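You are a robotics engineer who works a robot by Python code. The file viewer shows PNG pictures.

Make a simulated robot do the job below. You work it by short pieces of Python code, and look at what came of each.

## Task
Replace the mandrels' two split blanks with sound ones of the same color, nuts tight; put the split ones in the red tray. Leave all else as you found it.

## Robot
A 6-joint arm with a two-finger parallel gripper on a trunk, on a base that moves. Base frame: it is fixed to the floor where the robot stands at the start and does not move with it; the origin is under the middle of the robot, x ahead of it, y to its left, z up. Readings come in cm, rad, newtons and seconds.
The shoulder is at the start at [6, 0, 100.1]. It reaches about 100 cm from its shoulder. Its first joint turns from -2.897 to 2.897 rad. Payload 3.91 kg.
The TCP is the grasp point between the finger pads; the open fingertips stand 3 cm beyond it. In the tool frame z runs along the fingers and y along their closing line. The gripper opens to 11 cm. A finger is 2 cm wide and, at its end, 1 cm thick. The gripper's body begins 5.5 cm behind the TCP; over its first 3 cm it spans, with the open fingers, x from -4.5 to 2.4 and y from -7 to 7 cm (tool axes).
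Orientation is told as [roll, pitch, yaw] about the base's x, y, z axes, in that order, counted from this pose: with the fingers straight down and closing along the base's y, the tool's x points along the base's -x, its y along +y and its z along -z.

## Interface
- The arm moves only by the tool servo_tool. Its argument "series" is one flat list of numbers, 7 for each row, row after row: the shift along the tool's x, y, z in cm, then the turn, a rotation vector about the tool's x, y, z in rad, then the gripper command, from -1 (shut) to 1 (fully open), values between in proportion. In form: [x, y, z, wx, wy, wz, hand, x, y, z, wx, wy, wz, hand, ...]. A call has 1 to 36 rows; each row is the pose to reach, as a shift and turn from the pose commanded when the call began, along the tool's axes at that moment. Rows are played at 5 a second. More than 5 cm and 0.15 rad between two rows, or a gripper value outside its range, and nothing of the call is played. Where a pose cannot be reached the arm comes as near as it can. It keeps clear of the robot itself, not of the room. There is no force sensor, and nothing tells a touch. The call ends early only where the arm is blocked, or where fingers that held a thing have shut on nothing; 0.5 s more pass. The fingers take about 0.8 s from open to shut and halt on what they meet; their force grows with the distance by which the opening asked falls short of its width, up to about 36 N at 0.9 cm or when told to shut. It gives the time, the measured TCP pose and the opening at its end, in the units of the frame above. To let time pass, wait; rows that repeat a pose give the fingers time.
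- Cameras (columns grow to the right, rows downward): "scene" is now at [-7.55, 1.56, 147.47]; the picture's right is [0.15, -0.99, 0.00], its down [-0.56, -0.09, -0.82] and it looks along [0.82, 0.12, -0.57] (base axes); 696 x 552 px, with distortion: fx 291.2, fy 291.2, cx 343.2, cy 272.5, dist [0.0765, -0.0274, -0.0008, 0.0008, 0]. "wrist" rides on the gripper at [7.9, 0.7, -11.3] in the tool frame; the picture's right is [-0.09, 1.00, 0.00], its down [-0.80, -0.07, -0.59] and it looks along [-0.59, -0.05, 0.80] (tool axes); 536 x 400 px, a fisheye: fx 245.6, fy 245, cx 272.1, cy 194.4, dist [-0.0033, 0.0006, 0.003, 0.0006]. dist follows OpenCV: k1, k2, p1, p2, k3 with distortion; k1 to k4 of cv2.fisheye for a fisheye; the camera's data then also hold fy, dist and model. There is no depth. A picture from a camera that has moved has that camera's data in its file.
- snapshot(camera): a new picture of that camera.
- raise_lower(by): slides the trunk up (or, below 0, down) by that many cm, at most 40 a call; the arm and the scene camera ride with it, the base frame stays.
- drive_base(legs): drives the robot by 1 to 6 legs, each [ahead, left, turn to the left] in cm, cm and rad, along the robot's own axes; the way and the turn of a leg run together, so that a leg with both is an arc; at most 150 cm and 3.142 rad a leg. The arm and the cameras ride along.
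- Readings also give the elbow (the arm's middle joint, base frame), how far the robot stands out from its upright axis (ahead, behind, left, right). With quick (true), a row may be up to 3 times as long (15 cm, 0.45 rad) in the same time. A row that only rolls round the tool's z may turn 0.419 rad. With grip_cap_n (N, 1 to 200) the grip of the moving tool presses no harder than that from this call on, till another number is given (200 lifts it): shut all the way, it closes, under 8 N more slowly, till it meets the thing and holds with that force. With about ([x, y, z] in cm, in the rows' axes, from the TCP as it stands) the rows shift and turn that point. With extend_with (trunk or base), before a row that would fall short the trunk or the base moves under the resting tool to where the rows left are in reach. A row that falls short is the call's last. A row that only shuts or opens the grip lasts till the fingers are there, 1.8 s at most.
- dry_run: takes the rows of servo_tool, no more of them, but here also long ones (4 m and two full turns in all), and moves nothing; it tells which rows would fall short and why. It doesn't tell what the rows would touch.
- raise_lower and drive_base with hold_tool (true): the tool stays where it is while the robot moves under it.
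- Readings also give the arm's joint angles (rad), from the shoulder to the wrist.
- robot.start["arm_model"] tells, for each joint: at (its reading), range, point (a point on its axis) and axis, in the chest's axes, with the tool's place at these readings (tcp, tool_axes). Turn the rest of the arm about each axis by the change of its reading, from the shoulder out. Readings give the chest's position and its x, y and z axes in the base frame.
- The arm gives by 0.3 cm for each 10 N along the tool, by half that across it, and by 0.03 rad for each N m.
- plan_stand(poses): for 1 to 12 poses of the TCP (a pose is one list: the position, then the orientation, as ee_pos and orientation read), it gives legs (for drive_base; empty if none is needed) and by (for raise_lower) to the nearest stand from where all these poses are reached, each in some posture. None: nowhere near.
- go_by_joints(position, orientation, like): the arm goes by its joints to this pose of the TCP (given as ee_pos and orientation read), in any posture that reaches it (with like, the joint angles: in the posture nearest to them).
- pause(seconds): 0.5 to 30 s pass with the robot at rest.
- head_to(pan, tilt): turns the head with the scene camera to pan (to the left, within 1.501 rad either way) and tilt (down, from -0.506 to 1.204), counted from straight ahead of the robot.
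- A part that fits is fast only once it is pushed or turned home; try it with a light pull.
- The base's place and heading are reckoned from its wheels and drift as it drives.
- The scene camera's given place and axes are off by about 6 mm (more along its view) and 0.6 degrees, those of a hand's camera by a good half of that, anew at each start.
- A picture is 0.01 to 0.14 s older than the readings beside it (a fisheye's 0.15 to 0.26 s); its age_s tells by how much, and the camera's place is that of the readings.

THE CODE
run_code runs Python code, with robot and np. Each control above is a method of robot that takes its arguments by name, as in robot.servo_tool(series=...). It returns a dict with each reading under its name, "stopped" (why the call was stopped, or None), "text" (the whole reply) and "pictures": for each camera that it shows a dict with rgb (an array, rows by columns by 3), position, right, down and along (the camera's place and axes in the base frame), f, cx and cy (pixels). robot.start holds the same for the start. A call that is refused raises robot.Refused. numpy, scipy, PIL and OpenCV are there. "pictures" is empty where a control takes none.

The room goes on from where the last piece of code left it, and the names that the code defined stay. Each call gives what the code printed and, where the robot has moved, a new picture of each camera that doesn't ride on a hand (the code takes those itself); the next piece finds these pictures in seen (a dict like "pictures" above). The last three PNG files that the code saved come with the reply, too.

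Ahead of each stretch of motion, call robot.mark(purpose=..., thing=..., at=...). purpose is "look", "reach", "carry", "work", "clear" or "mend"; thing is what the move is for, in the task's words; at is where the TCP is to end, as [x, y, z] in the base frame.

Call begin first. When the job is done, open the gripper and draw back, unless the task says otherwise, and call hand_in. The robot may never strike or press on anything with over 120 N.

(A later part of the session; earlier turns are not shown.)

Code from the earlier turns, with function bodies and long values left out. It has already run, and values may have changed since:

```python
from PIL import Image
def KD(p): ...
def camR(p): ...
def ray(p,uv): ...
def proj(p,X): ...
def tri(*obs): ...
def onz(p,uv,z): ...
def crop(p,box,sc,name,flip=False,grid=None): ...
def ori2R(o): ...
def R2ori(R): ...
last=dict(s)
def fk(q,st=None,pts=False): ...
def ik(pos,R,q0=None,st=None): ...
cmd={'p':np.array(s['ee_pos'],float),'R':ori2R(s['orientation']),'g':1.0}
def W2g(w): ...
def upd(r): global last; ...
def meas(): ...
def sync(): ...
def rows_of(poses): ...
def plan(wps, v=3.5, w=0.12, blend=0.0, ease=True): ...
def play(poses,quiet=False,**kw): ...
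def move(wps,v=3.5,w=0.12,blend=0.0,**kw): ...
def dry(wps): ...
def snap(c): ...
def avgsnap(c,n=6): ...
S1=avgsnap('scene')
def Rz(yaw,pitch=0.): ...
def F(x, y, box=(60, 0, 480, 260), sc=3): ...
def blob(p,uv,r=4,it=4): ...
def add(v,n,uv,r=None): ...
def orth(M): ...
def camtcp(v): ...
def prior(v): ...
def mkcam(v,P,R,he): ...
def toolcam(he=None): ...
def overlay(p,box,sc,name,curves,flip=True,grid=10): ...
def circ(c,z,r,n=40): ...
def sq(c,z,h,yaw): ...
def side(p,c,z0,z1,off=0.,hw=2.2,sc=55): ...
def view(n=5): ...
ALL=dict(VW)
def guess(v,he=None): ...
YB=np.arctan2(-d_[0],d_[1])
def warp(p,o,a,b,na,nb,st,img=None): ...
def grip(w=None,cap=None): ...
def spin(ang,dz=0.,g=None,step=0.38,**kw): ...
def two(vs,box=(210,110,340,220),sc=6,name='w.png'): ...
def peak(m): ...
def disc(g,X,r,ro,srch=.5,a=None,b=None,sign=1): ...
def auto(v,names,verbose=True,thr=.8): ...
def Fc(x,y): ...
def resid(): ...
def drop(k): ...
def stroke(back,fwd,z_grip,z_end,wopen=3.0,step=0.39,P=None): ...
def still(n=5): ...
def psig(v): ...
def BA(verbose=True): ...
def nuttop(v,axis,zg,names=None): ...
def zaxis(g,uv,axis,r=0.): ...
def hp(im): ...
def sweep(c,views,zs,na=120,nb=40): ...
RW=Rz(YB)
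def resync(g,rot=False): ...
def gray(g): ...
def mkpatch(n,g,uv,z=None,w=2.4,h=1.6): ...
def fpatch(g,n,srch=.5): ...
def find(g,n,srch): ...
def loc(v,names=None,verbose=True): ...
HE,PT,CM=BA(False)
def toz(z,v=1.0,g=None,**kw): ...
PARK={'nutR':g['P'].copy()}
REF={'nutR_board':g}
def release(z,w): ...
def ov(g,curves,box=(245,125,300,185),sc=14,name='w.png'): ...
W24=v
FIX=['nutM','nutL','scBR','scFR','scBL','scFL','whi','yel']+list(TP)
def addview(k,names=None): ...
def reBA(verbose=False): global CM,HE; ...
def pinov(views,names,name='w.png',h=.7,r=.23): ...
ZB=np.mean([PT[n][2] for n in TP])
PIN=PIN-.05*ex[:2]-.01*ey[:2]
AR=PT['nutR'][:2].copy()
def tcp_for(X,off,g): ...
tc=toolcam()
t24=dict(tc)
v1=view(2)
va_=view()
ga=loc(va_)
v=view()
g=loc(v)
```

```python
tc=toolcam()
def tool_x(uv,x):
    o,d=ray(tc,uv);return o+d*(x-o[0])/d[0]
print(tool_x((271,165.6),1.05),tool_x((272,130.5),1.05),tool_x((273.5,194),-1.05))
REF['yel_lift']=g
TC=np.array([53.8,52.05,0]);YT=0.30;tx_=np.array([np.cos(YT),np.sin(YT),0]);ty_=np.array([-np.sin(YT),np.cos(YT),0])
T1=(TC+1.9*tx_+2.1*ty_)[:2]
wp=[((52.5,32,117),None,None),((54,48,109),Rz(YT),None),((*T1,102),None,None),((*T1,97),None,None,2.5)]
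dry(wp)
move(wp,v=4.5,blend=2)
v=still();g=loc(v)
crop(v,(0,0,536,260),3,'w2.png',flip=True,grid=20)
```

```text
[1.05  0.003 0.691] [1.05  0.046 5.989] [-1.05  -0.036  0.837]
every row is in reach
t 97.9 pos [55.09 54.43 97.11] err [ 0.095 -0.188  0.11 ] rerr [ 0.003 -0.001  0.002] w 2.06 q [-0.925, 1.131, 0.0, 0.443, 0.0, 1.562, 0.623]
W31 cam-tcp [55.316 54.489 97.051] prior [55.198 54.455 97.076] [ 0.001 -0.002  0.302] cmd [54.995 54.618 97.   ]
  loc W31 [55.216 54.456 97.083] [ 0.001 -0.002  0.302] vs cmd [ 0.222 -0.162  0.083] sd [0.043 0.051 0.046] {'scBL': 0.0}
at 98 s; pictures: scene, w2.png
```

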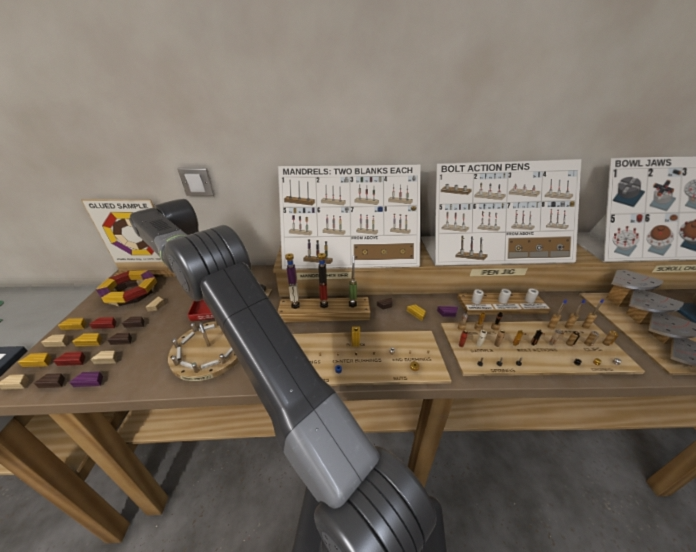

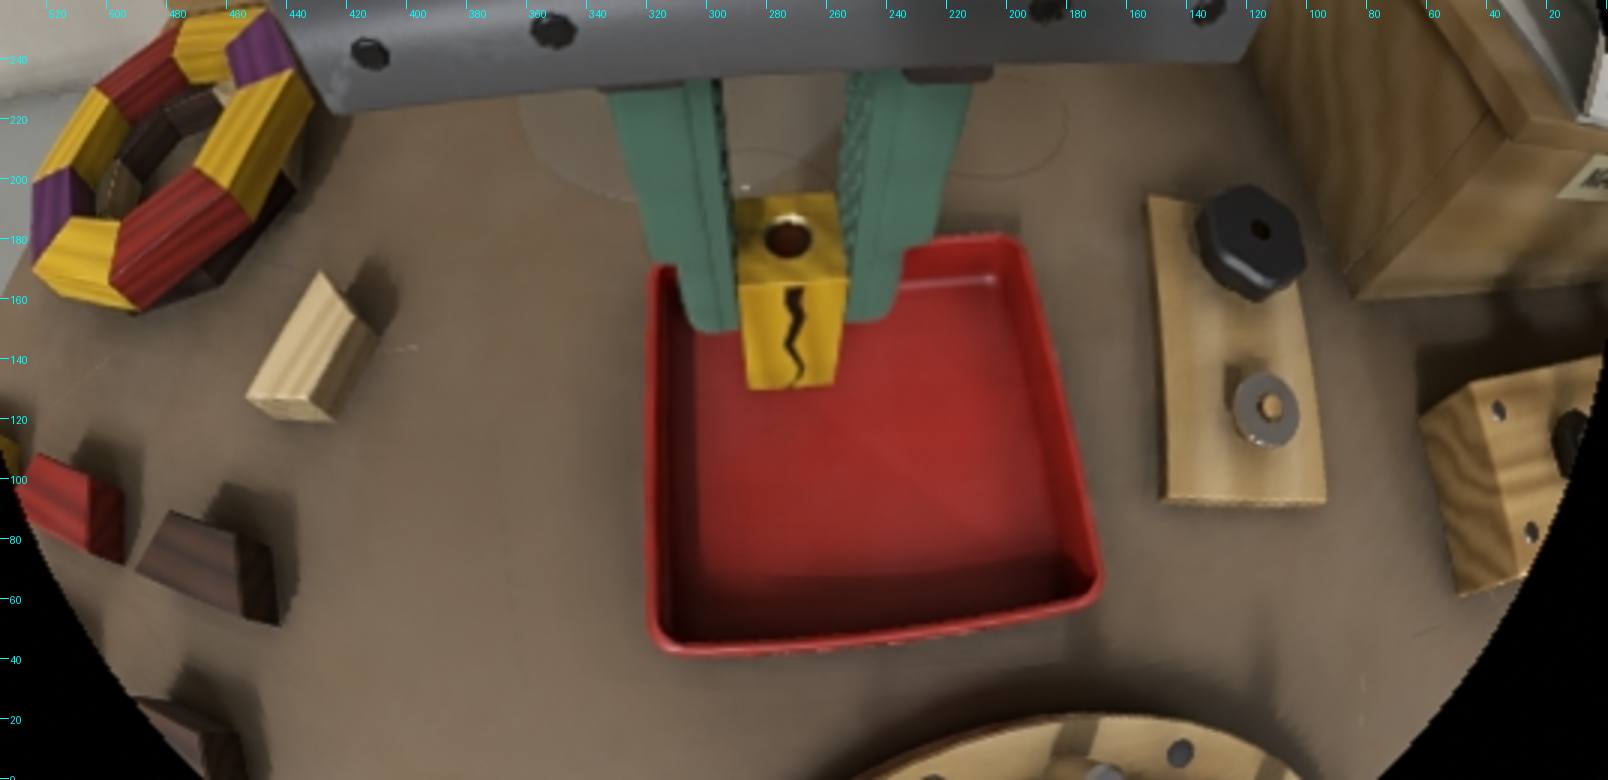

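```python
g31=g
print('floor corner',tri((g,Fc(990,280)),(CM['W1'],(346,92.8))),'block bottom',tri((g,Fc(1459,598)),(CM['W1'],(251.5,97)),(CM['W2'],F(448,626))),'shelf',tri((g,Fc(1357,299)),(CM['W2'],F(276,528))))
print([onz(g,Fc(*xy),90.5) for xy in [(652,263),(1020,233),(1103,600),(650,655)]])
resync(g);toz(94.5,.9)
v=still();g=guess(v)
two([g31,v],box=(210,70,340,220))
```

```text
floor corner (array([59.558, 49.076, 89.214]), [0.02, 0.02]) block bottom (array([50.32 , 30.321, 88.363]), [0.06, 0.09, 0.14]) shelf (array([61.877, 33.775, 88.331]), [0.03, 0.03])
[array([57.275, 58.92 , 90.5  ]), array([60.573, 48.508, 90.5  ]), array([50.075, 45.536, 90.5  ]), array([46.938, 55.908, 90.5  ])]
t 99.8 pos [55.05 54.47 94.55] err [-0.166  0.014  0.05 ] rerr [ 0.003 -0.001  0.002] w 2.06 q [-0.927, 1.143, 0.0, 0.49, 0.0, 1.503, 0.625]
W32 cam-tcp [55.058 54.632 94.486] prior [55.054 54.546 94.518] [ 0.002 -0.002  0.302] cmd [55.216 54.456 94.5  ]
at 100 s; pictures: scene, w.png
```

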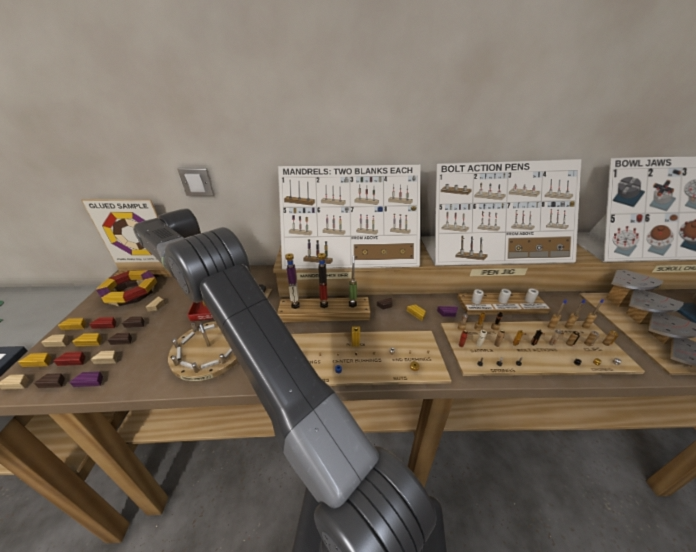

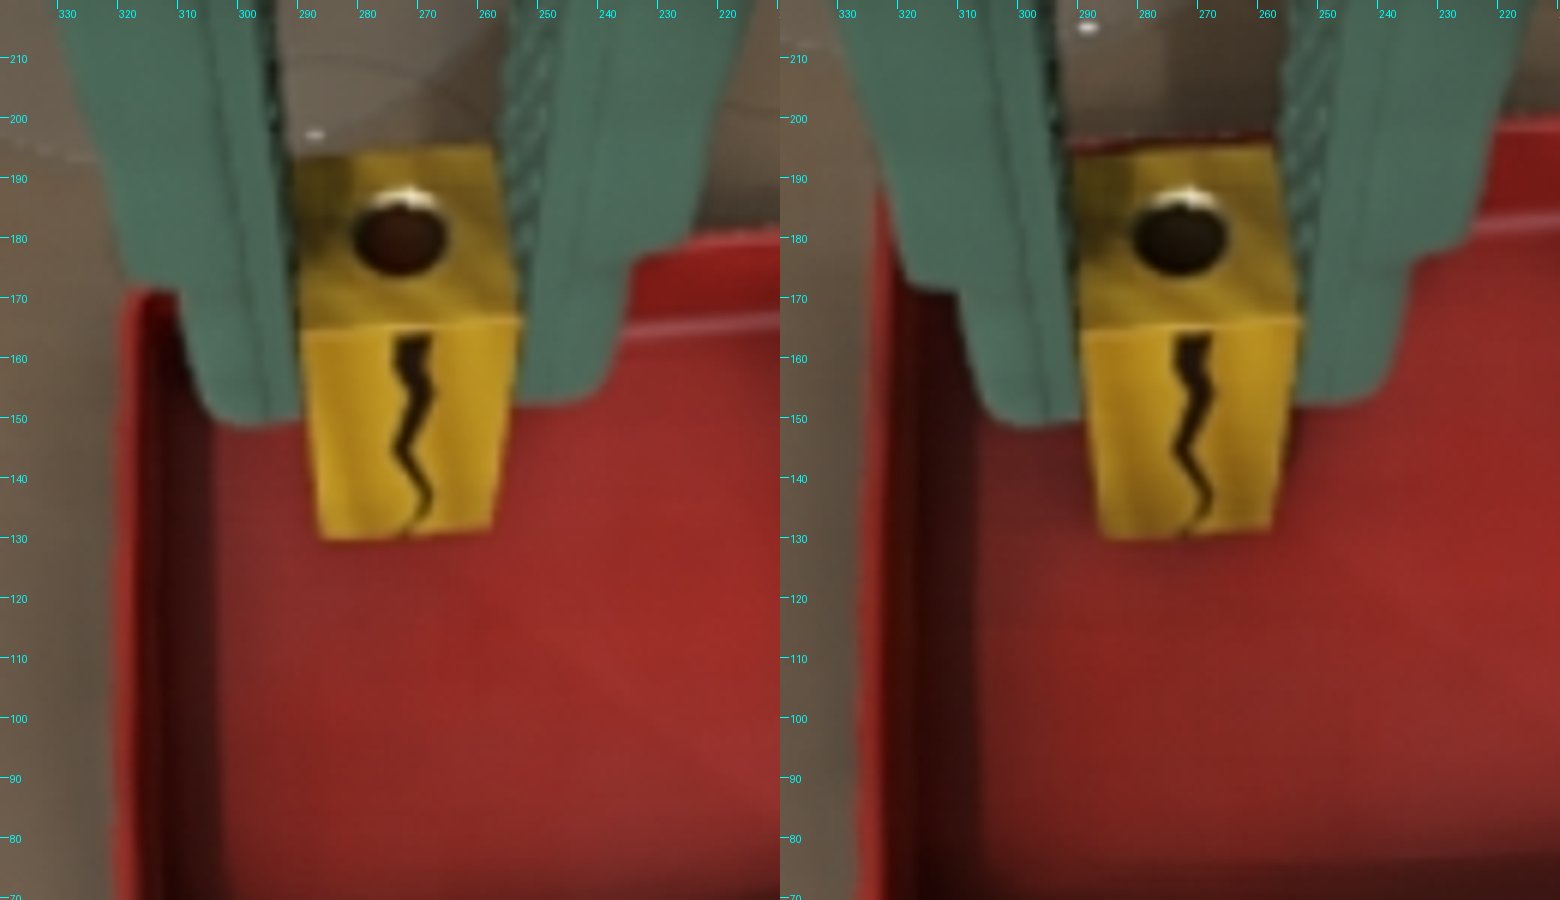

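```python
robot.mark(purpose='clear',thing='split yellow blank',at=[*cmd['p'][:2],94.4])
release(94.38,3.4)
v1=view(2)
YS=PT['yel'][:2].copy()
robot.mark(purpose='reach',thing='sound yellow blank',at=[*YS,95.2])
move([((*cmd['p'][:2],102),None,None,2.5),((43,35,107),RW,None),((*YS,104),None,W2g(3.6)),((*YS,98.6),None,None,2.5)],v=4.5,blend=1.6)
v=still();g=loc(v)
ov(g,[(sq(YS,94.5,1.05,YB),'cyan'),(sq(YS,ZB,1.05,YB),'red'),(circ(YS,94.5,.47),'red')],box=(245,105,300,175),sc=13)
S4=snap('scene');crop(S4,(170,270,270,340),8,'s.png')
```

```text
t 101.2 pos [55.04 54.35 94.33] err [-0.176 -0.106 -0.05 ] rerr [ 0.    -0.001  0.002] w 3.43 q [-0.927, 1.145, 0.0, 0.489, 0.0, 1.503, 0.625]
W33 cam-tcp [55.054 54.484 94.417] prior [55.047 54.417 94.373] [ 0.    -0.     0.302] cmd [55.216 54.456 94.38 ]
t 106.1 pos [44.64  6.83 98.52] err [-0.117 -0.051 -0.08 ] rerr [-0.003  0.003  0.001] w 3.43 q [-0.344, 0.361, 0.0, 1.758, -0.002, 1.025, 0.162]
W34 cam-tcp [44.695  6.94  98.386] prior [44.658  6.89  98.458] [-0.002  0.002  0.184] cmd [44.757  6.881 98.6  ]
  loc W34 [44.651  6.886 98.465] [-0.003  0.004  0.185] vs cmd [-0.106  0.004 -0.135] sd [0.015 0.013 0.016] {'scFL': 0.4, 'whi': 0.1, 'yel': 0.1, 'tx0': 0.1, 'tx1': 0.1, 'tx3': 0.0, 'tx4': 0.0, 'tx5': 0.1, 'tx6': 0.0, 'tx7': 0.1, 'tx8': 0.1, 'ty0': 0.0, 'ty1': 0.1, 'ty2': 0.1, 'tz0': 0.1, 'tz1': 0.1, 'tz2': 0.2}
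at 107 s; pictures: scene, w.png, s.png
```

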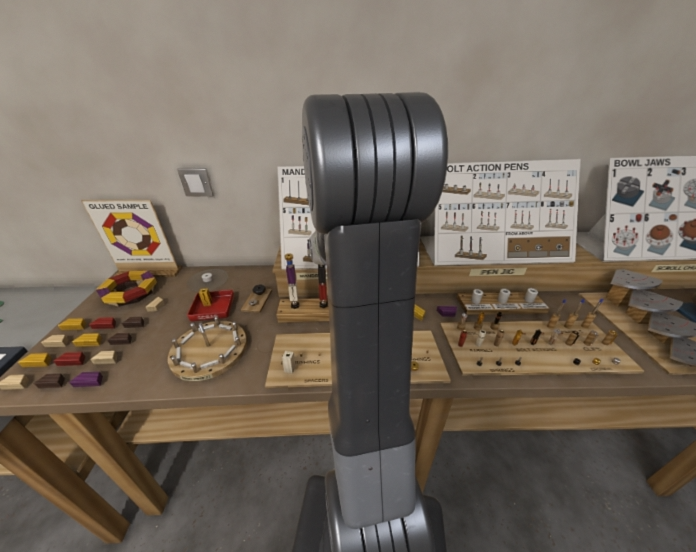

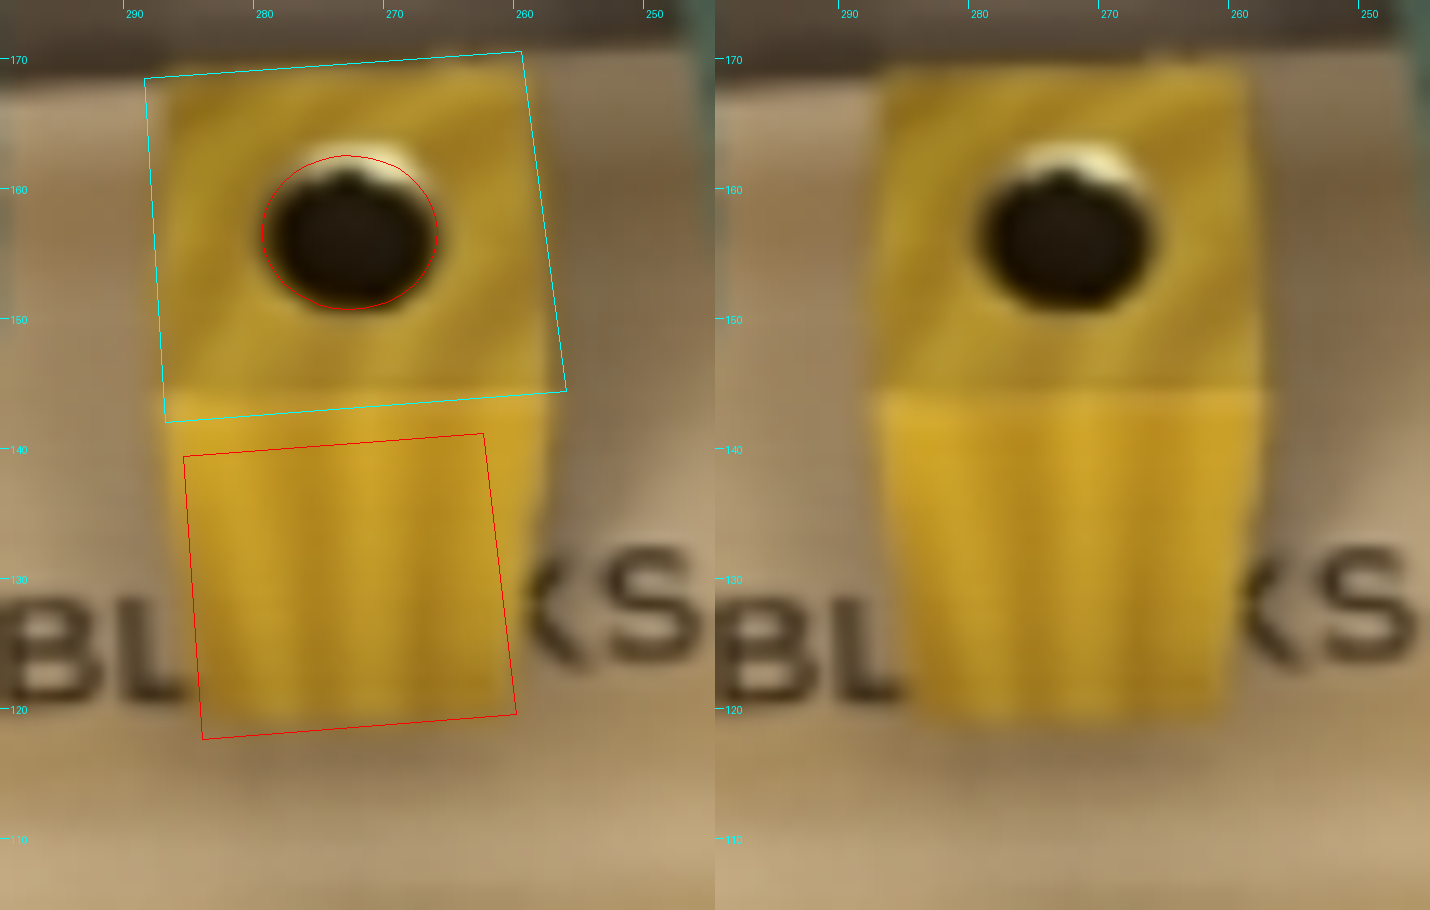

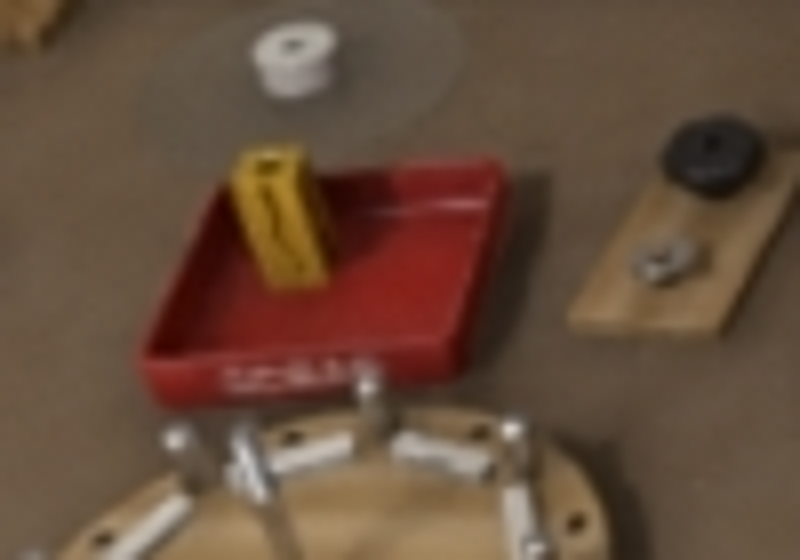

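```python
def resync(g,k=0.75): cmd['p']=cmd['p']+(g['P']-cmd['p'])*[k,k,1]
resync(g)
move([((*YS,95.25),Rz(YB-.075),W2g(3.1))],v=1.5)
grip()
FIX.remove('yel')
va_=view();ga=loc(va_);REF['yel2_board']=ga
robot.mark(purpose='carry',thing='sound yellow blank',at=[*AR,106.3])
move([((*YS,101),None,None,2.5),((47,7.3,114),RW,None),((52,8.3,117.5),None,None),((*AR,117.3),None,None,2.5)],v=4,blend=1.6)
v=still();g=loc(v)
two([REF['yel_lift'],v],box=(230,80,320,200),sc=8)
```

```text
t 108.0 pos [44.53  7.03 95.23] err [-0.227  0.149 -0.02 ] rerr [ 0.005  0.007 -0.   ] w 3.14 q [-0.342, 0.415, 0.0, 1.796, 0.007, 0.93, 0.232]
t 109.0 pos [44.56  7.02 95.26] err [-0.197  0.139  0.01 ] rerr [ 0.002 -0.003 -0.   ] w 2.05 q [-0.344, 0.414, 0.0, 1.799, 0.003, 0.923, 0.234]
W35 cam-tcp [44.745  7.113 95.256] prior [44.653  7.067 95.258] [ 0.004 -0.003  0.108] cmd [44.757  6.881 95.25 ]
  loc W35 [44.626  6.928 95.259] [ 0.003 -0.001  0.108] vs cmd [-0.131  0.046  0.009] sd [0.017 0.014 0.017] {'scFL': 0.3, 'tx0': 0.2, 'tx1': 0.1, 'tx3': 0.1, 'tx4': 0.1, 'tx5': 0.1, 'tx6': 0.1, 'tx7': 0.2, 'ty0': 0.1, 'ty1': 0.1, 'ty2': 0.1, 'tz0': 0.1, 'tz1': 0.2}
t 111.9 pos [ 57.71   9.45 117.38] err [-0.019  0.071  0.08 ] rerr [ 0.003 -0.001 -0.001] w 2.05 q [-0.304, 0.485, 0.0, 1.016, 0.003, 1.639, 0.124]
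W36 cam-tcp [ 57.721   9.545 117.241] prior [ 57.73    9.507 117.285] [ 0.003 -0.     0.182] cmd [ 57.729   9.379 117.3  ]
  loc W36 [ 57.71    9.487 117.259] [ 0.003 -0.     0.181] vs cmd [-0.019  0.108 -0.041] sd [0.024 0.027 0.029] {'nutM': 0.0, 'nutL': 0.1, 'scBR': 0.0, 'scFR': 0.0, 'scFL': 0.1}
at 112 s; pictures: scene, w.png
```

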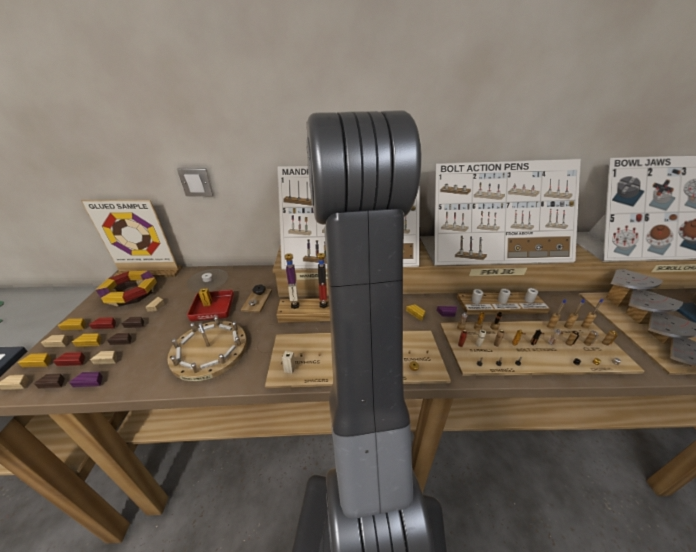

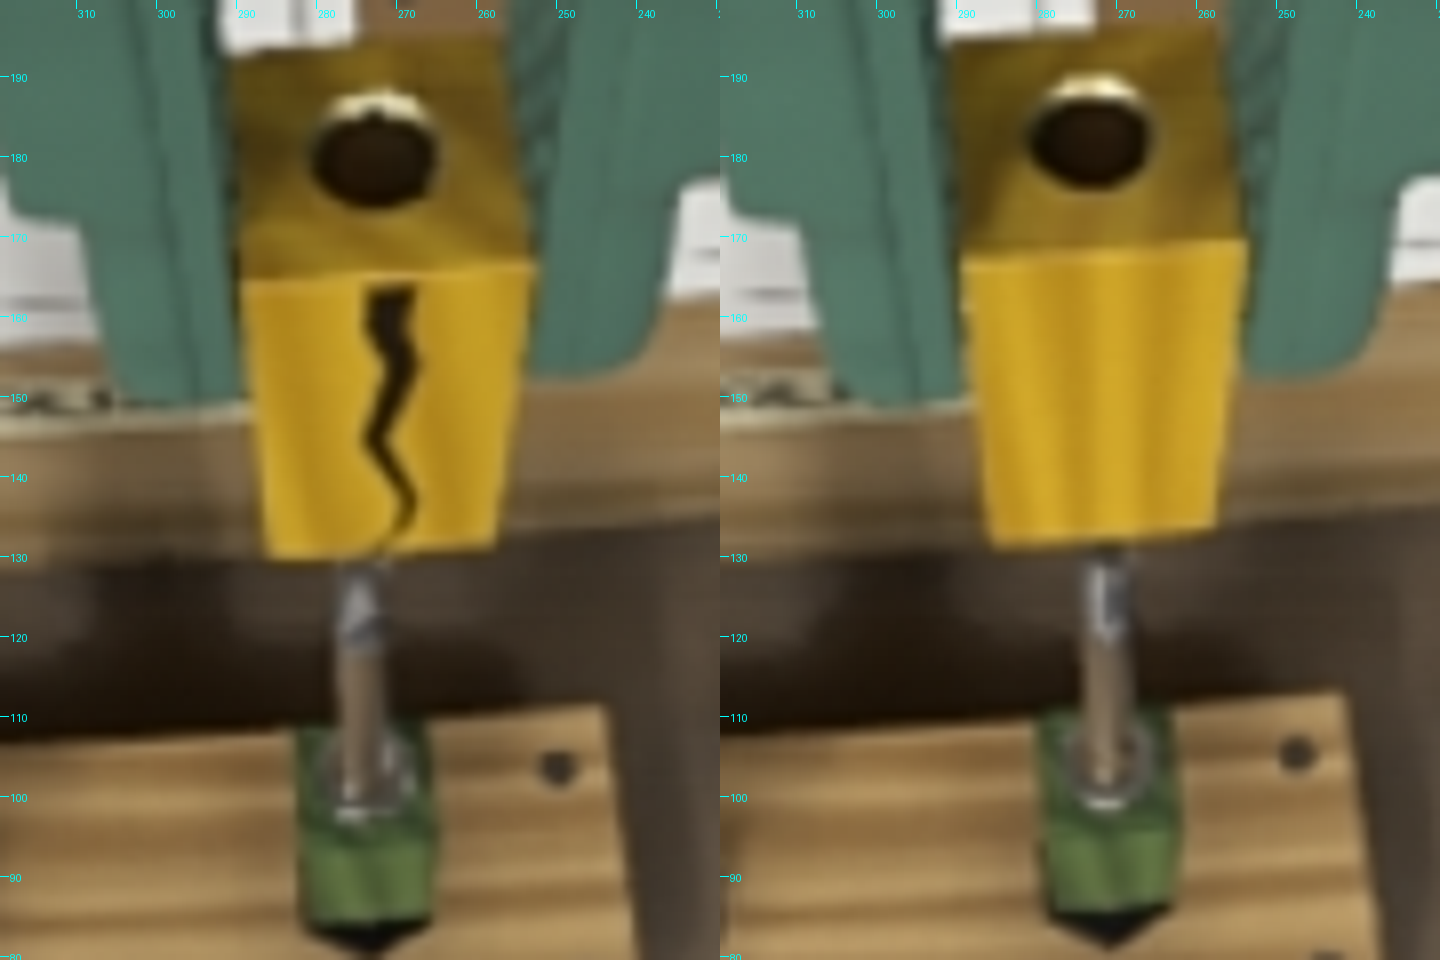

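```python
off=ga['R'].T@(np.array([*YS,ZB])-ga['P']);print(off,tool_x((272,132.3),1.04+off[0]))
off[1]=0.02
resync(g)
T=tcp_for([*AR,0],off,g)[:2];print(T)
move([((*T,115.3),None,None,1.0),((*T,113.5),None,None,.7),((*T,107.7),None,None,1.6)],blend=1)
v=still();g=loc(v);print('bottom',g['P']+g['R']@off,AR)
two([REF['yel_rod'],v],box=(230,90,320,220),sc=8)
```

```text
[-0.117 -0.077  5.986] [0.923 0.034 5.94 ]
[57.619  9.319]
t 114.8 pos [ 57.55   9.3  107.78] err [-0.069 -0.019  0.08 ] rerr [ 0.003 -0.    -0.001] w 2.05 q [-0.3, 0.527, 0.0, 1.223, 0.003, 1.389, 0.12]
W37 cam-tcp [ 57.708   9.364 107.62 ] prior [ 57.629   9.337 107.695] [ 0.005 -0.     0.181] cmd [ 57.619   9.319 107.7  ]
  loc W37 [ 57.626   9.286 107.698] [ 0.003 -0.     0.181] vs cmd [ 0.007 -0.034 -0.002] sd [0.016 0.02  0.016] {'nutM': 0.0, 'nutL': 0.0, 'scBR': 0.0, 'scFR': 0.0, 'scFL': 0.1}
bottom [ 57.735   9.343 101.712] [57.729  9.379]
at 115 s; pictures: scene, w.png
```

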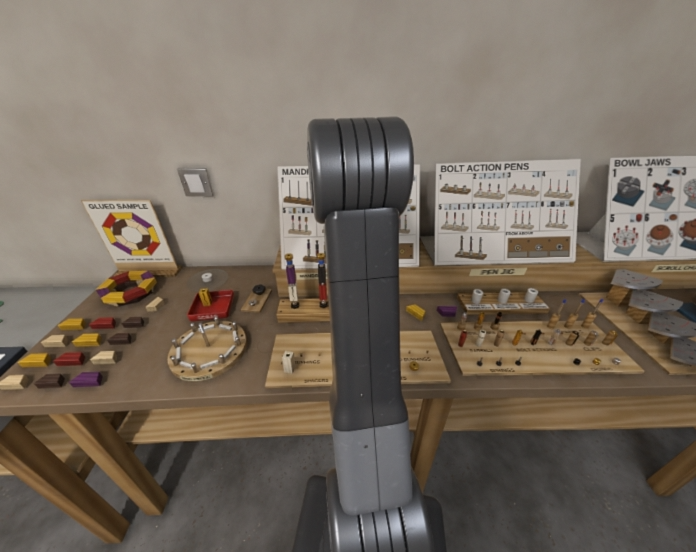

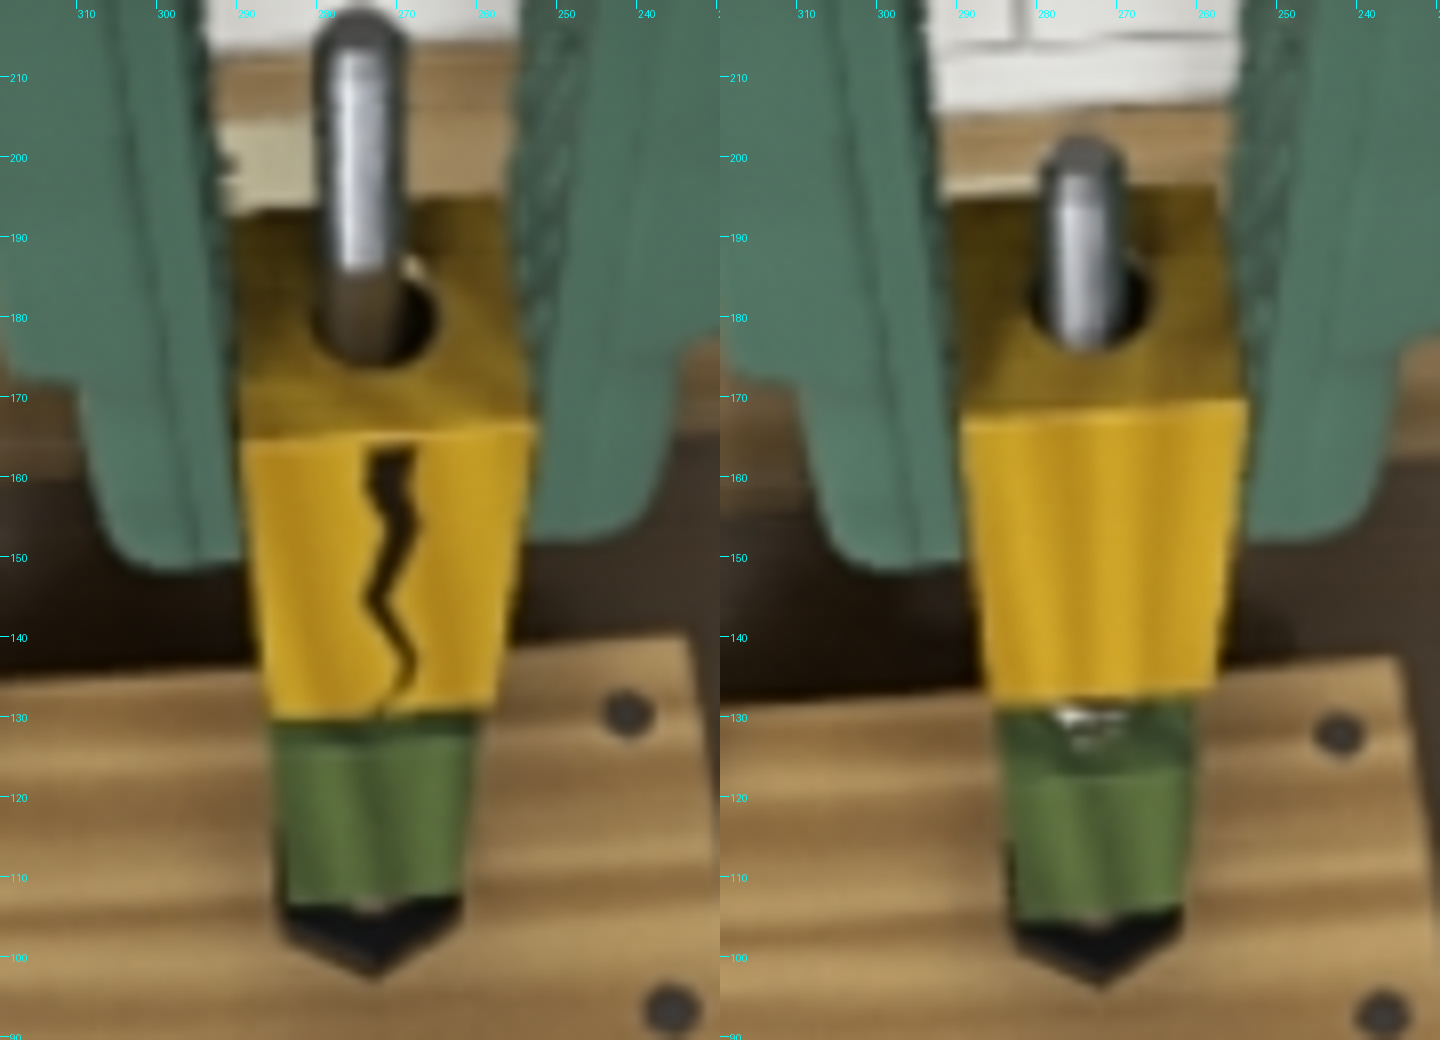

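```python
move([(cmd['p']*[1,1,0]+[0,.04,106.0],None,None)],v=.7)
v=still();g=loc(v);print('bottom',g['P']+g['R']@off,AR)
two([REF['yel_rod'],v],box=(230,90,320,220),sc=8)
```

```text
t 116.2 pos [ 57.38   9.26 106.47] err [-0.239 -0.099  0.47 ] rerr [ 0.004 -0.004 -0.001] w 2.05 q [-0.302, 0.536, 0.0, 1.25, 0.003, 1.351, 0.122]
W38 cam-tcp [ 57.706   9.274 106.477] prior [ 57.548   9.267 106.473] [ 0.003 -0.004  0.181] cmd [ 57.619   9.359 106.   ]
  loc W38 [ 57.574   9.34  106.442] [ 0.002 -0.004  0.181] vs cmd [-0.046 -0.02   0.442] sd [0.015 0.019 0.015] {'nutM': 0.1, 'nutL': 0.1, 'scBR': 0.1, 'scFR': 0.0, 'scFL': 0.1}
bottom [ 57.707   9.396 100.457] [57.729  9.379]
at 117 s; pictures: scene, w.png
```

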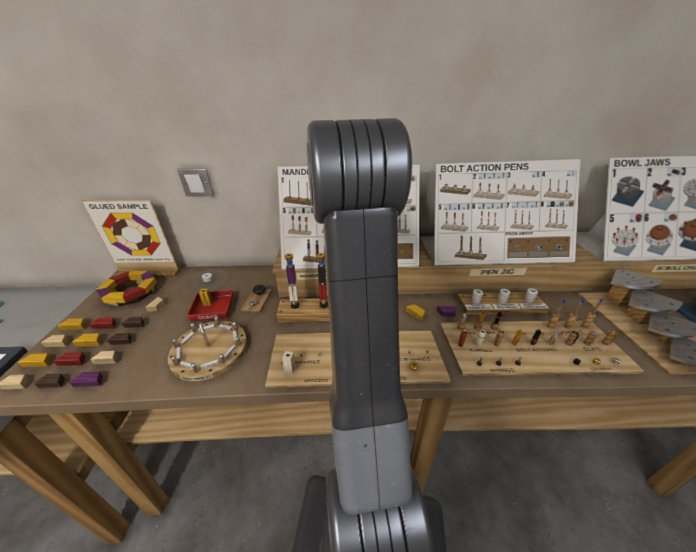

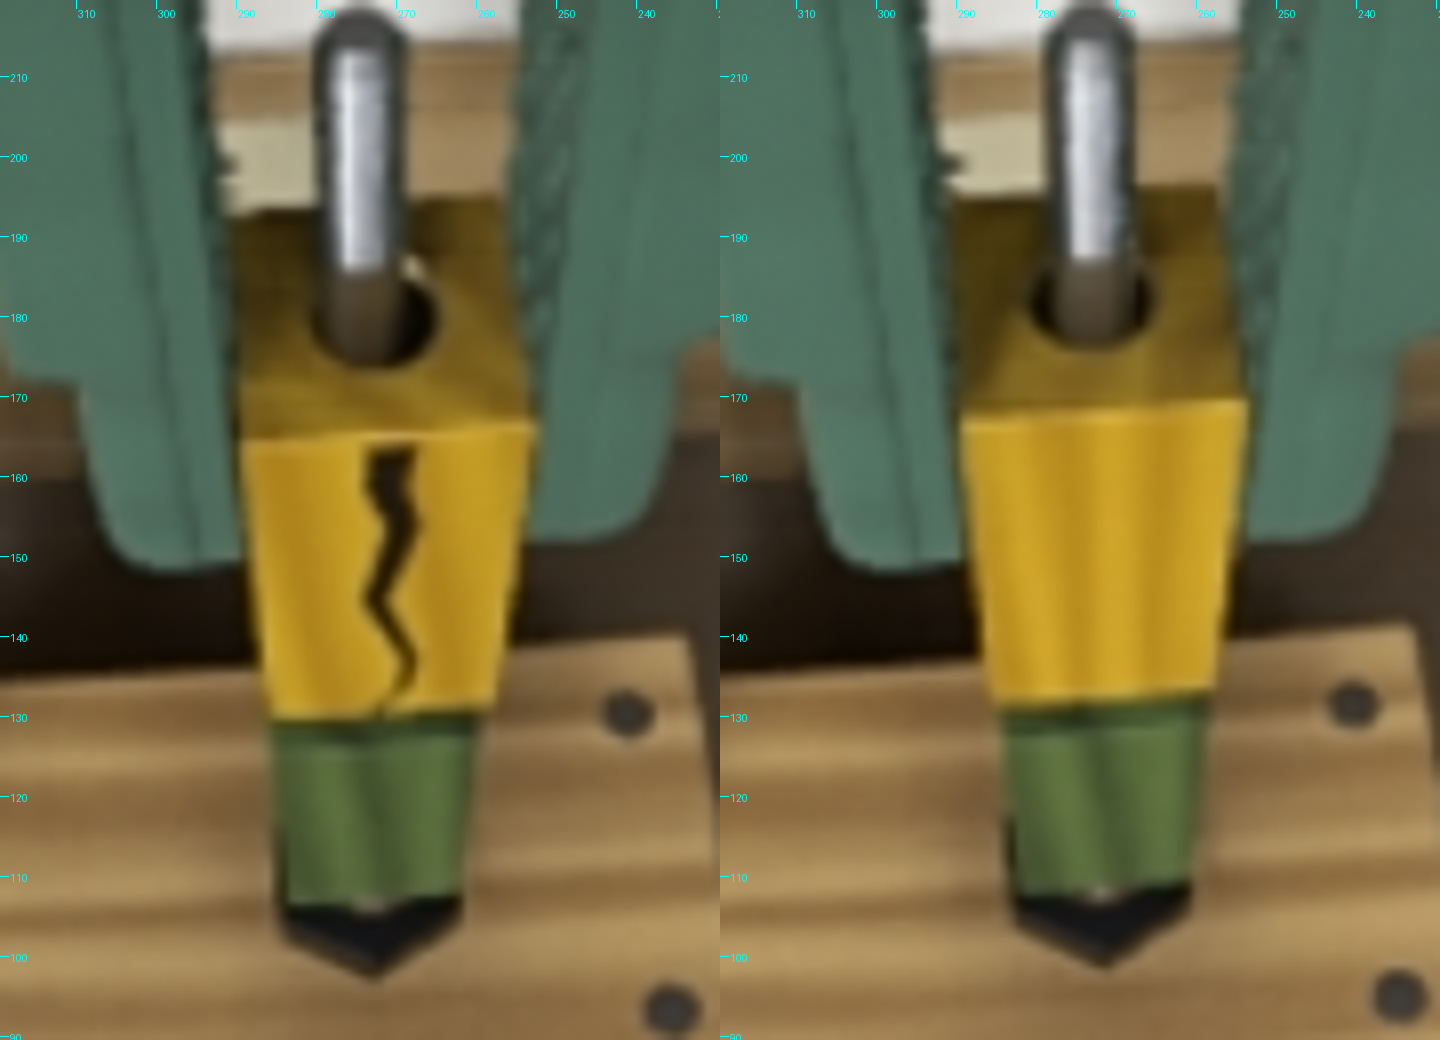

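```python
def sides(gs,c,z0,z1,off=1.04,name='w.png',sc=90): Image.fromarray(np.hstack([side(x,c,z0,z1,off,sc=sc,hw=1.8) for x in gs])).save(name)
g28=loc(ALL['W28'],verbose=False);g22=loc(ALL['W22'],verbose=False)
sides([g22,g28,REF['yel_rod'],g],AR,98,110)
```

```text
at 117 s; pictures: w.png
```

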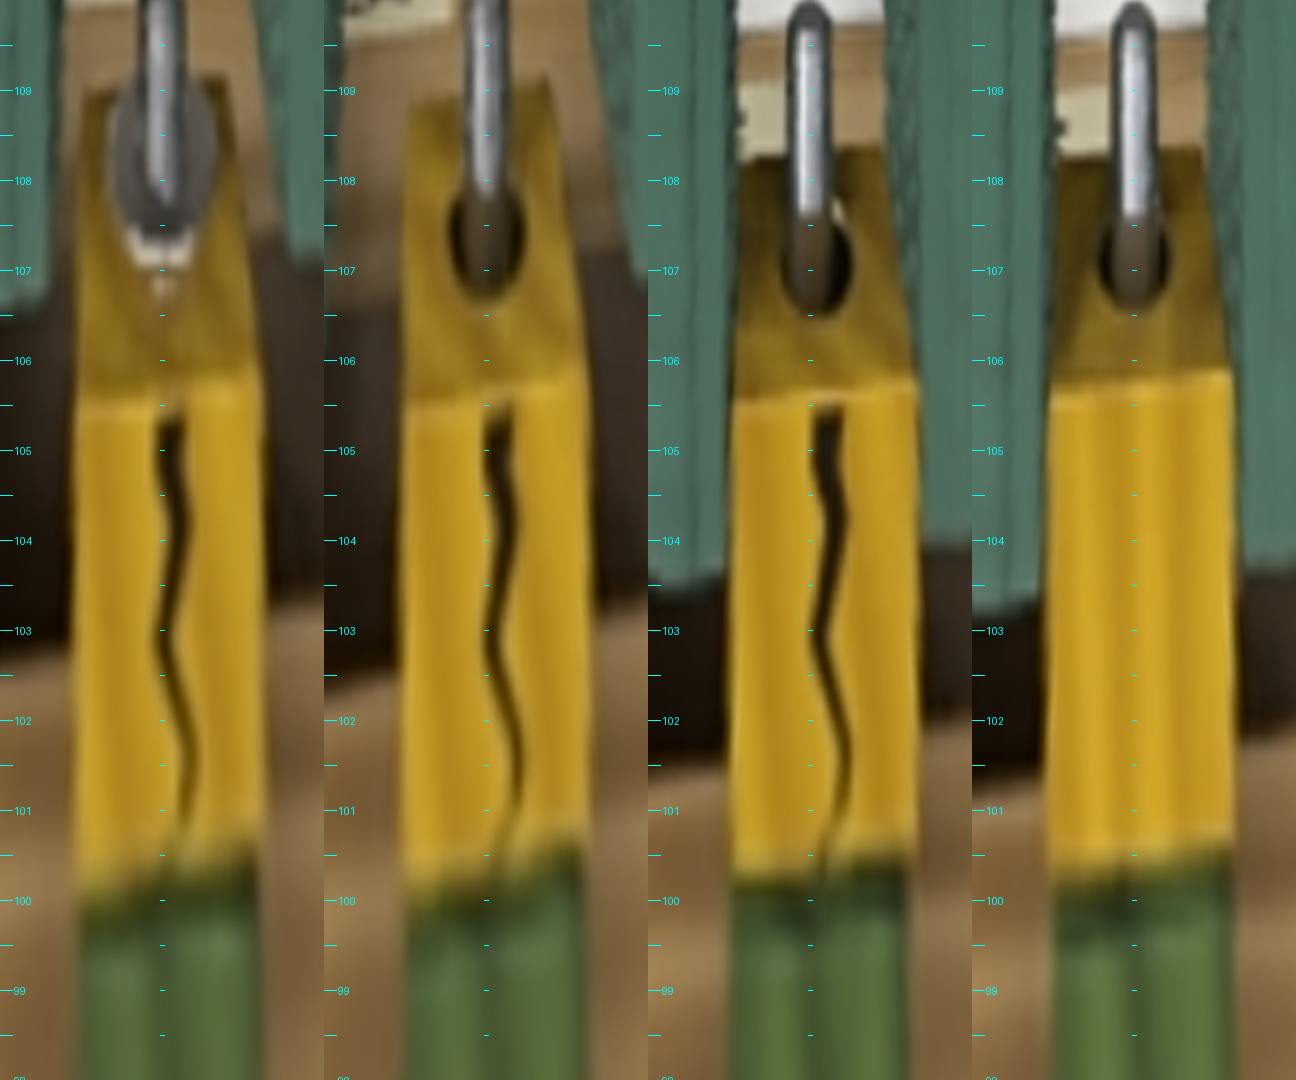

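```python
robot.mark(purpose='clear',thing='sound yellow blank',at=list(g['P']))
release(g['P'][2]-.05,3.3)
B=PARK['buR']
robot.mark(purpose='reach',thing='end bushing of the right mandrel',at=list(B))
move([((*cmd['p'][:2],113.8),None,None,2.5),((51,3.5,112.5),None,None),((*B[:2],101),None,W2g(2.6)),((*B[:2],94.4),None,None,2.2)],v=4,blend=1.3)
v=still();g=loc(v)
ov(g,[(circ(PIN[6],90.7,.71),'cyan')],box=(245,135,300,185),sc=13)
```

```text
t 117.6 pos [ 57.56   9.46 106.38] err [-0.059  0.101 -0.012] rerr [ 0.003 -0.002 -0.005] w 3.35 q [-0.304, 0.536, 0.0, 1.25, 0.002, 1.351, 0.124]
t 120.8 pos [42.84 -2.7  94.49] err [-0.089 -0.019  0.09 ] rerr [-0.001 -0.003  0.001] w 2.64 q [-0.105, 0.387, 0.0, 1.874, -0.003, 0.876, -0.075]
W39 cam-tcp [42.916 -2.683 94.466] prior [42.868 -2.696 94.493] [-0.002 -0.003  0.182] cmd [42.929 -2.681 94.4  ]
  loc W39 [42.898 -2.754 94.453] [-0.002 -0.003  0.181] vs cmd [-0.031 -0.073  0.053] sd [0.013 0.011 0.019] {'tx0': 0.0, 'tx1': 0.0, 'tx3': 0.0, 'tx4': 0.1, 'tx5': 0.0, 'tx6': 0.0, 'tx7': 0.0, 'tx8': 0.0, 'tx9': 0.0, 'ty0': 0.0, 'ty1': 0.0, 'ty2': 0.0, 'tz0': 0.0, 'tz1': 0.0, 'tz2': 0.0, 'tz3': 0.1}
at 121 s; pictures: scene, w.png
```

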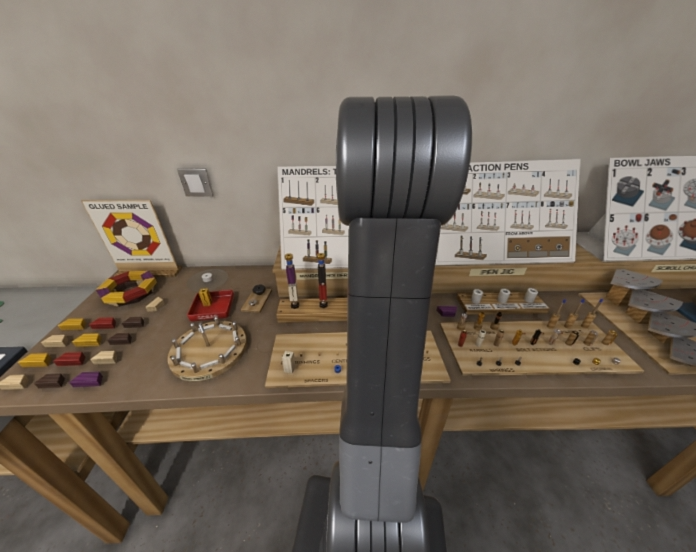

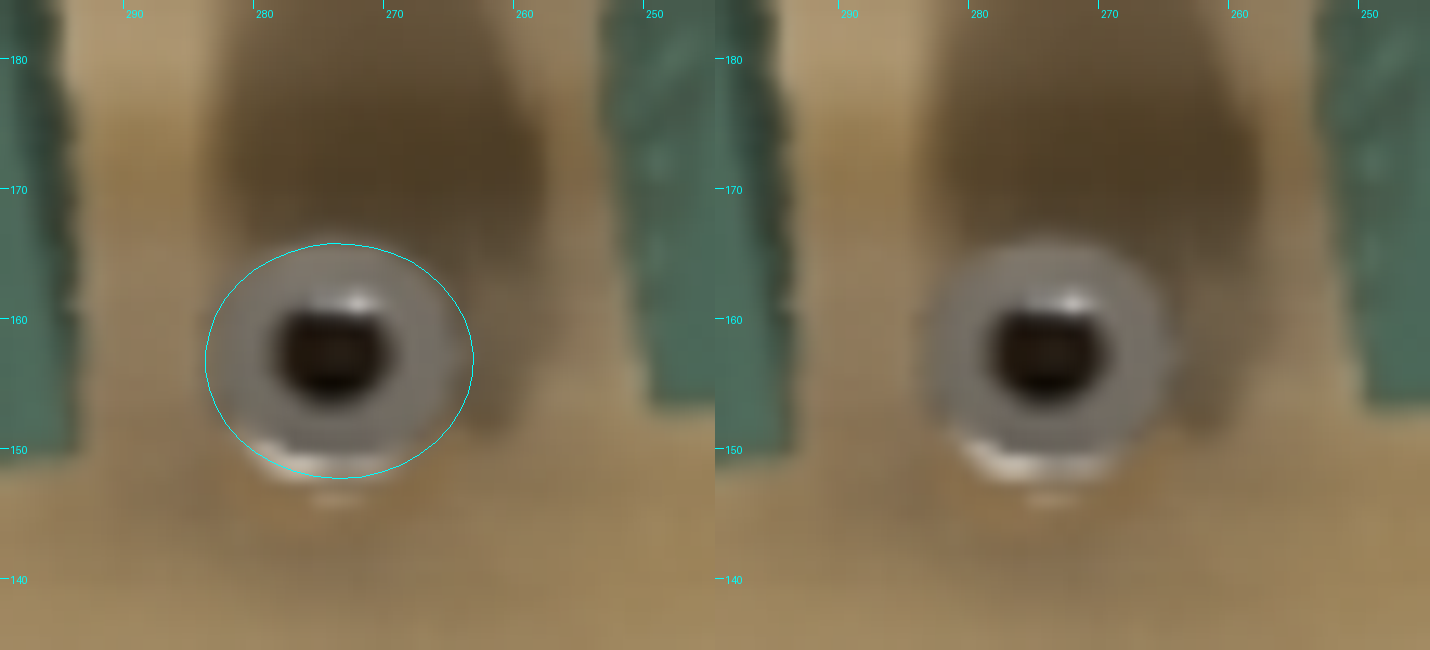

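```python
resync(g)
move([((B[0]+.02,B[1],93.08),None,W2g(2.3))],v=1.0)
grip()
va_=view();ga=loc(va_)
robot.mark(purpose='carry',thing='end bushing of the right mandrel',at=[*AR,108.75])
move([((*cmd['p'][:2],96),None,None,1.5),((*cmd['p'][:2],100),None,None),((51,4,114),None,None),((*AR,115.3),None,None,3),((*AR,113.7),None,None,1.3)],v=4,blend=1.3)
v=still();g=loc(v)
two([W24,va_,v],box=(240,110,305,195),sc=8)
def held(v,z,r=.3,ro=.62):
    t=dict(toolcam());t['rgb']=v['rgb']
    u,sc=disc(t,np.array([0,0,z]),r,ro,.45,np.array([1.,0,0]),np.array([0,1.,0]));return onz(t,u,z),sc
print(held(W24,2.45),held(ALL['W26'],2.45),held(va_,2.45),held(v,2.45))
```

```text
t 122.3 pos [42.8  -2.67 93.08] err [-0.149  0.011  0.   ] rerr [-0.001 -0.003  0.001] w 2.37 q [-0.106, 0.415, 0.0, 1.888, -0.003, 0.834, -0.072]
t 123.5 pos [42.79 -2.64 93.08] err [-0.159  0.041  0.   ] rerr [-0.003 -0.003 -0.   ] w 1.33 q [-0.108, 0.415, 0.0, 1.89, -0.005, 0.834, -0.068]
W40 cam-tcp [42.926 -2.555 93.154] prior [42.858 -2.597 93.117] [-0.003 -0.001  0.182] cmd [42.949 -2.681 93.08 ]
  loc W40 [42.886 -2.695 93.051] [-0.002 -0.001  0.181] vs cmd [-0.063 -0.014 -0.029] sd [0.016 0.01  0.021] {'tx0': 0.0, 'tx1': 0.0, 'tx3': 0.0, 'tx4': 0.1, 'tx5': 0.0, 'tx6': 0.0, 'tx7': 0.0, 'tx8': 0.0, 'tx9': 0.0, 'ty0': 0.0, 'ty1': 0.0, 'ty2': 0.0, 'tz0': 0.1, 'tz1': 0.0, 'tz3': 0.1}
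t 126.4 pos [ 57.51   9.4  113.69] err [-0.219  0.021 -0.01 ] rerr [-0.002 -0.002  0.001] w 1.33 q [-0.304, 0.496, 0.0, 1.105, -0.002, 1.539, 0.124]
W41 cam-tcp [ 57.788   9.398 113.703] prior [ 57.644   9.394 113.692] [-0.003 -0.001  0.183] cmd [ 57.729   9.379 113.7  ]
  loc W41 [ 57.679   9.345 113.589] [-0.003 -0.001  0.182] vs cmd [-0.05  -0.035 -0.111] sd [0.021 0.025 0.025] {'nutM': 0.1, 'nutL': 0.0, 'scBR': 0.0, 'scFR': 0.1, 'scFL': 0.0}
(array([-0.016, -0.425,  2.45 ]), np.float32(0.64978)) (array([-0.082, -0.016,  2.45 ]), np.float32(0.7910656)) (array([-0.108,  0.005,  2.45 ]), np.float32(0.8311842)) (array([-0.087, -0.003,  2.45 ]), np.float32(0.5468216))
at 127 s; pictures: scene, w.png
```

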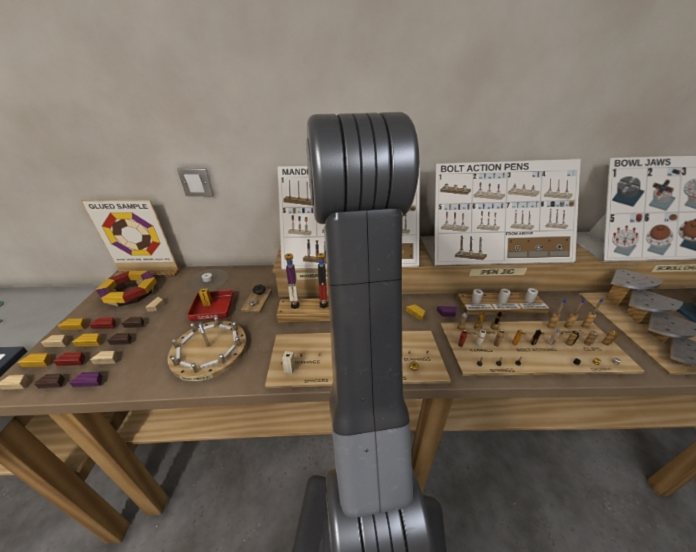

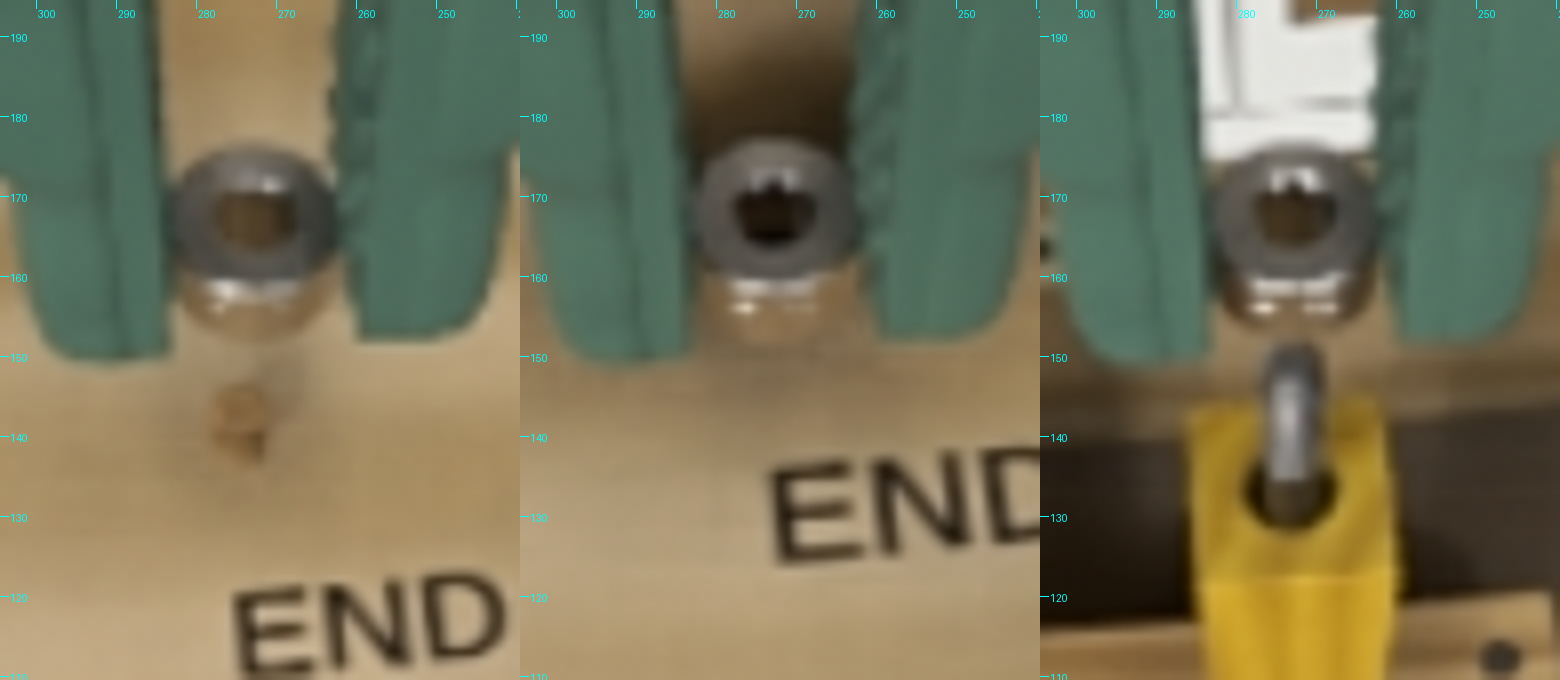

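```python
def zerr():
    w_=snap('wrist');return (camtcp(w_)[0][2]+last['ee_pos'][2])/2-cmd['p'][2]
resync(g)
off=np.array([-.035,0,3.8]);T=tcp_for([*AR,0],off,g)[:2]
move([((*T,112.9),None,None,.6),((*T,111.8),None,None,.45)],blend=.8)
e=zerr();print(e)
if e<.25:
    move([((*T,109.7),None,None,1.0),((*T,108.45),None,None,.45)],blend=.8)
v=still();g=loc(v)
two([ALL['W23'],v],box=(235,110,310,200),sc=9)
```

```text
t 128.2 pos [ 57.73   9.41 111.84] err [0.042 0.028 0.04 ] rerr [-0.004 -0.001 -0.002] w 1.33 q [-0.305, 0.506, 0.0, 1.14, -0.003, 1.496, 0.126]
0.10615291388573667
t 129.6 pos [ 57.68   9.47 108.8 ] err [-0.008  0.088  0.35 ] rerr [-0.004 -0.003 -0.   ] w 1.33 q [-0.305, 0.524, 0.0, 1.204, -0.003, 1.414, 0.126]
W42 cam-tcp [ 57.809   9.356 108.733] prior [ 57.745   9.413 108.766] [-0.003 -0.002  0.181] cmd [ 57.688   9.382 108.45 ]
  loc W42 [ 57.706   9.409 108.705] [-0.004 -0.002  0.182] vs cmd [0.019 0.027 0.255] sd [0.017 0.02  0.017] {'nutM': 0.0, 'nutL': 0.0, 'scBR': 0.0, 'scFR': 0.0, 'scFL': 0.1}
at 130 s; pictures: scene, w.png
```

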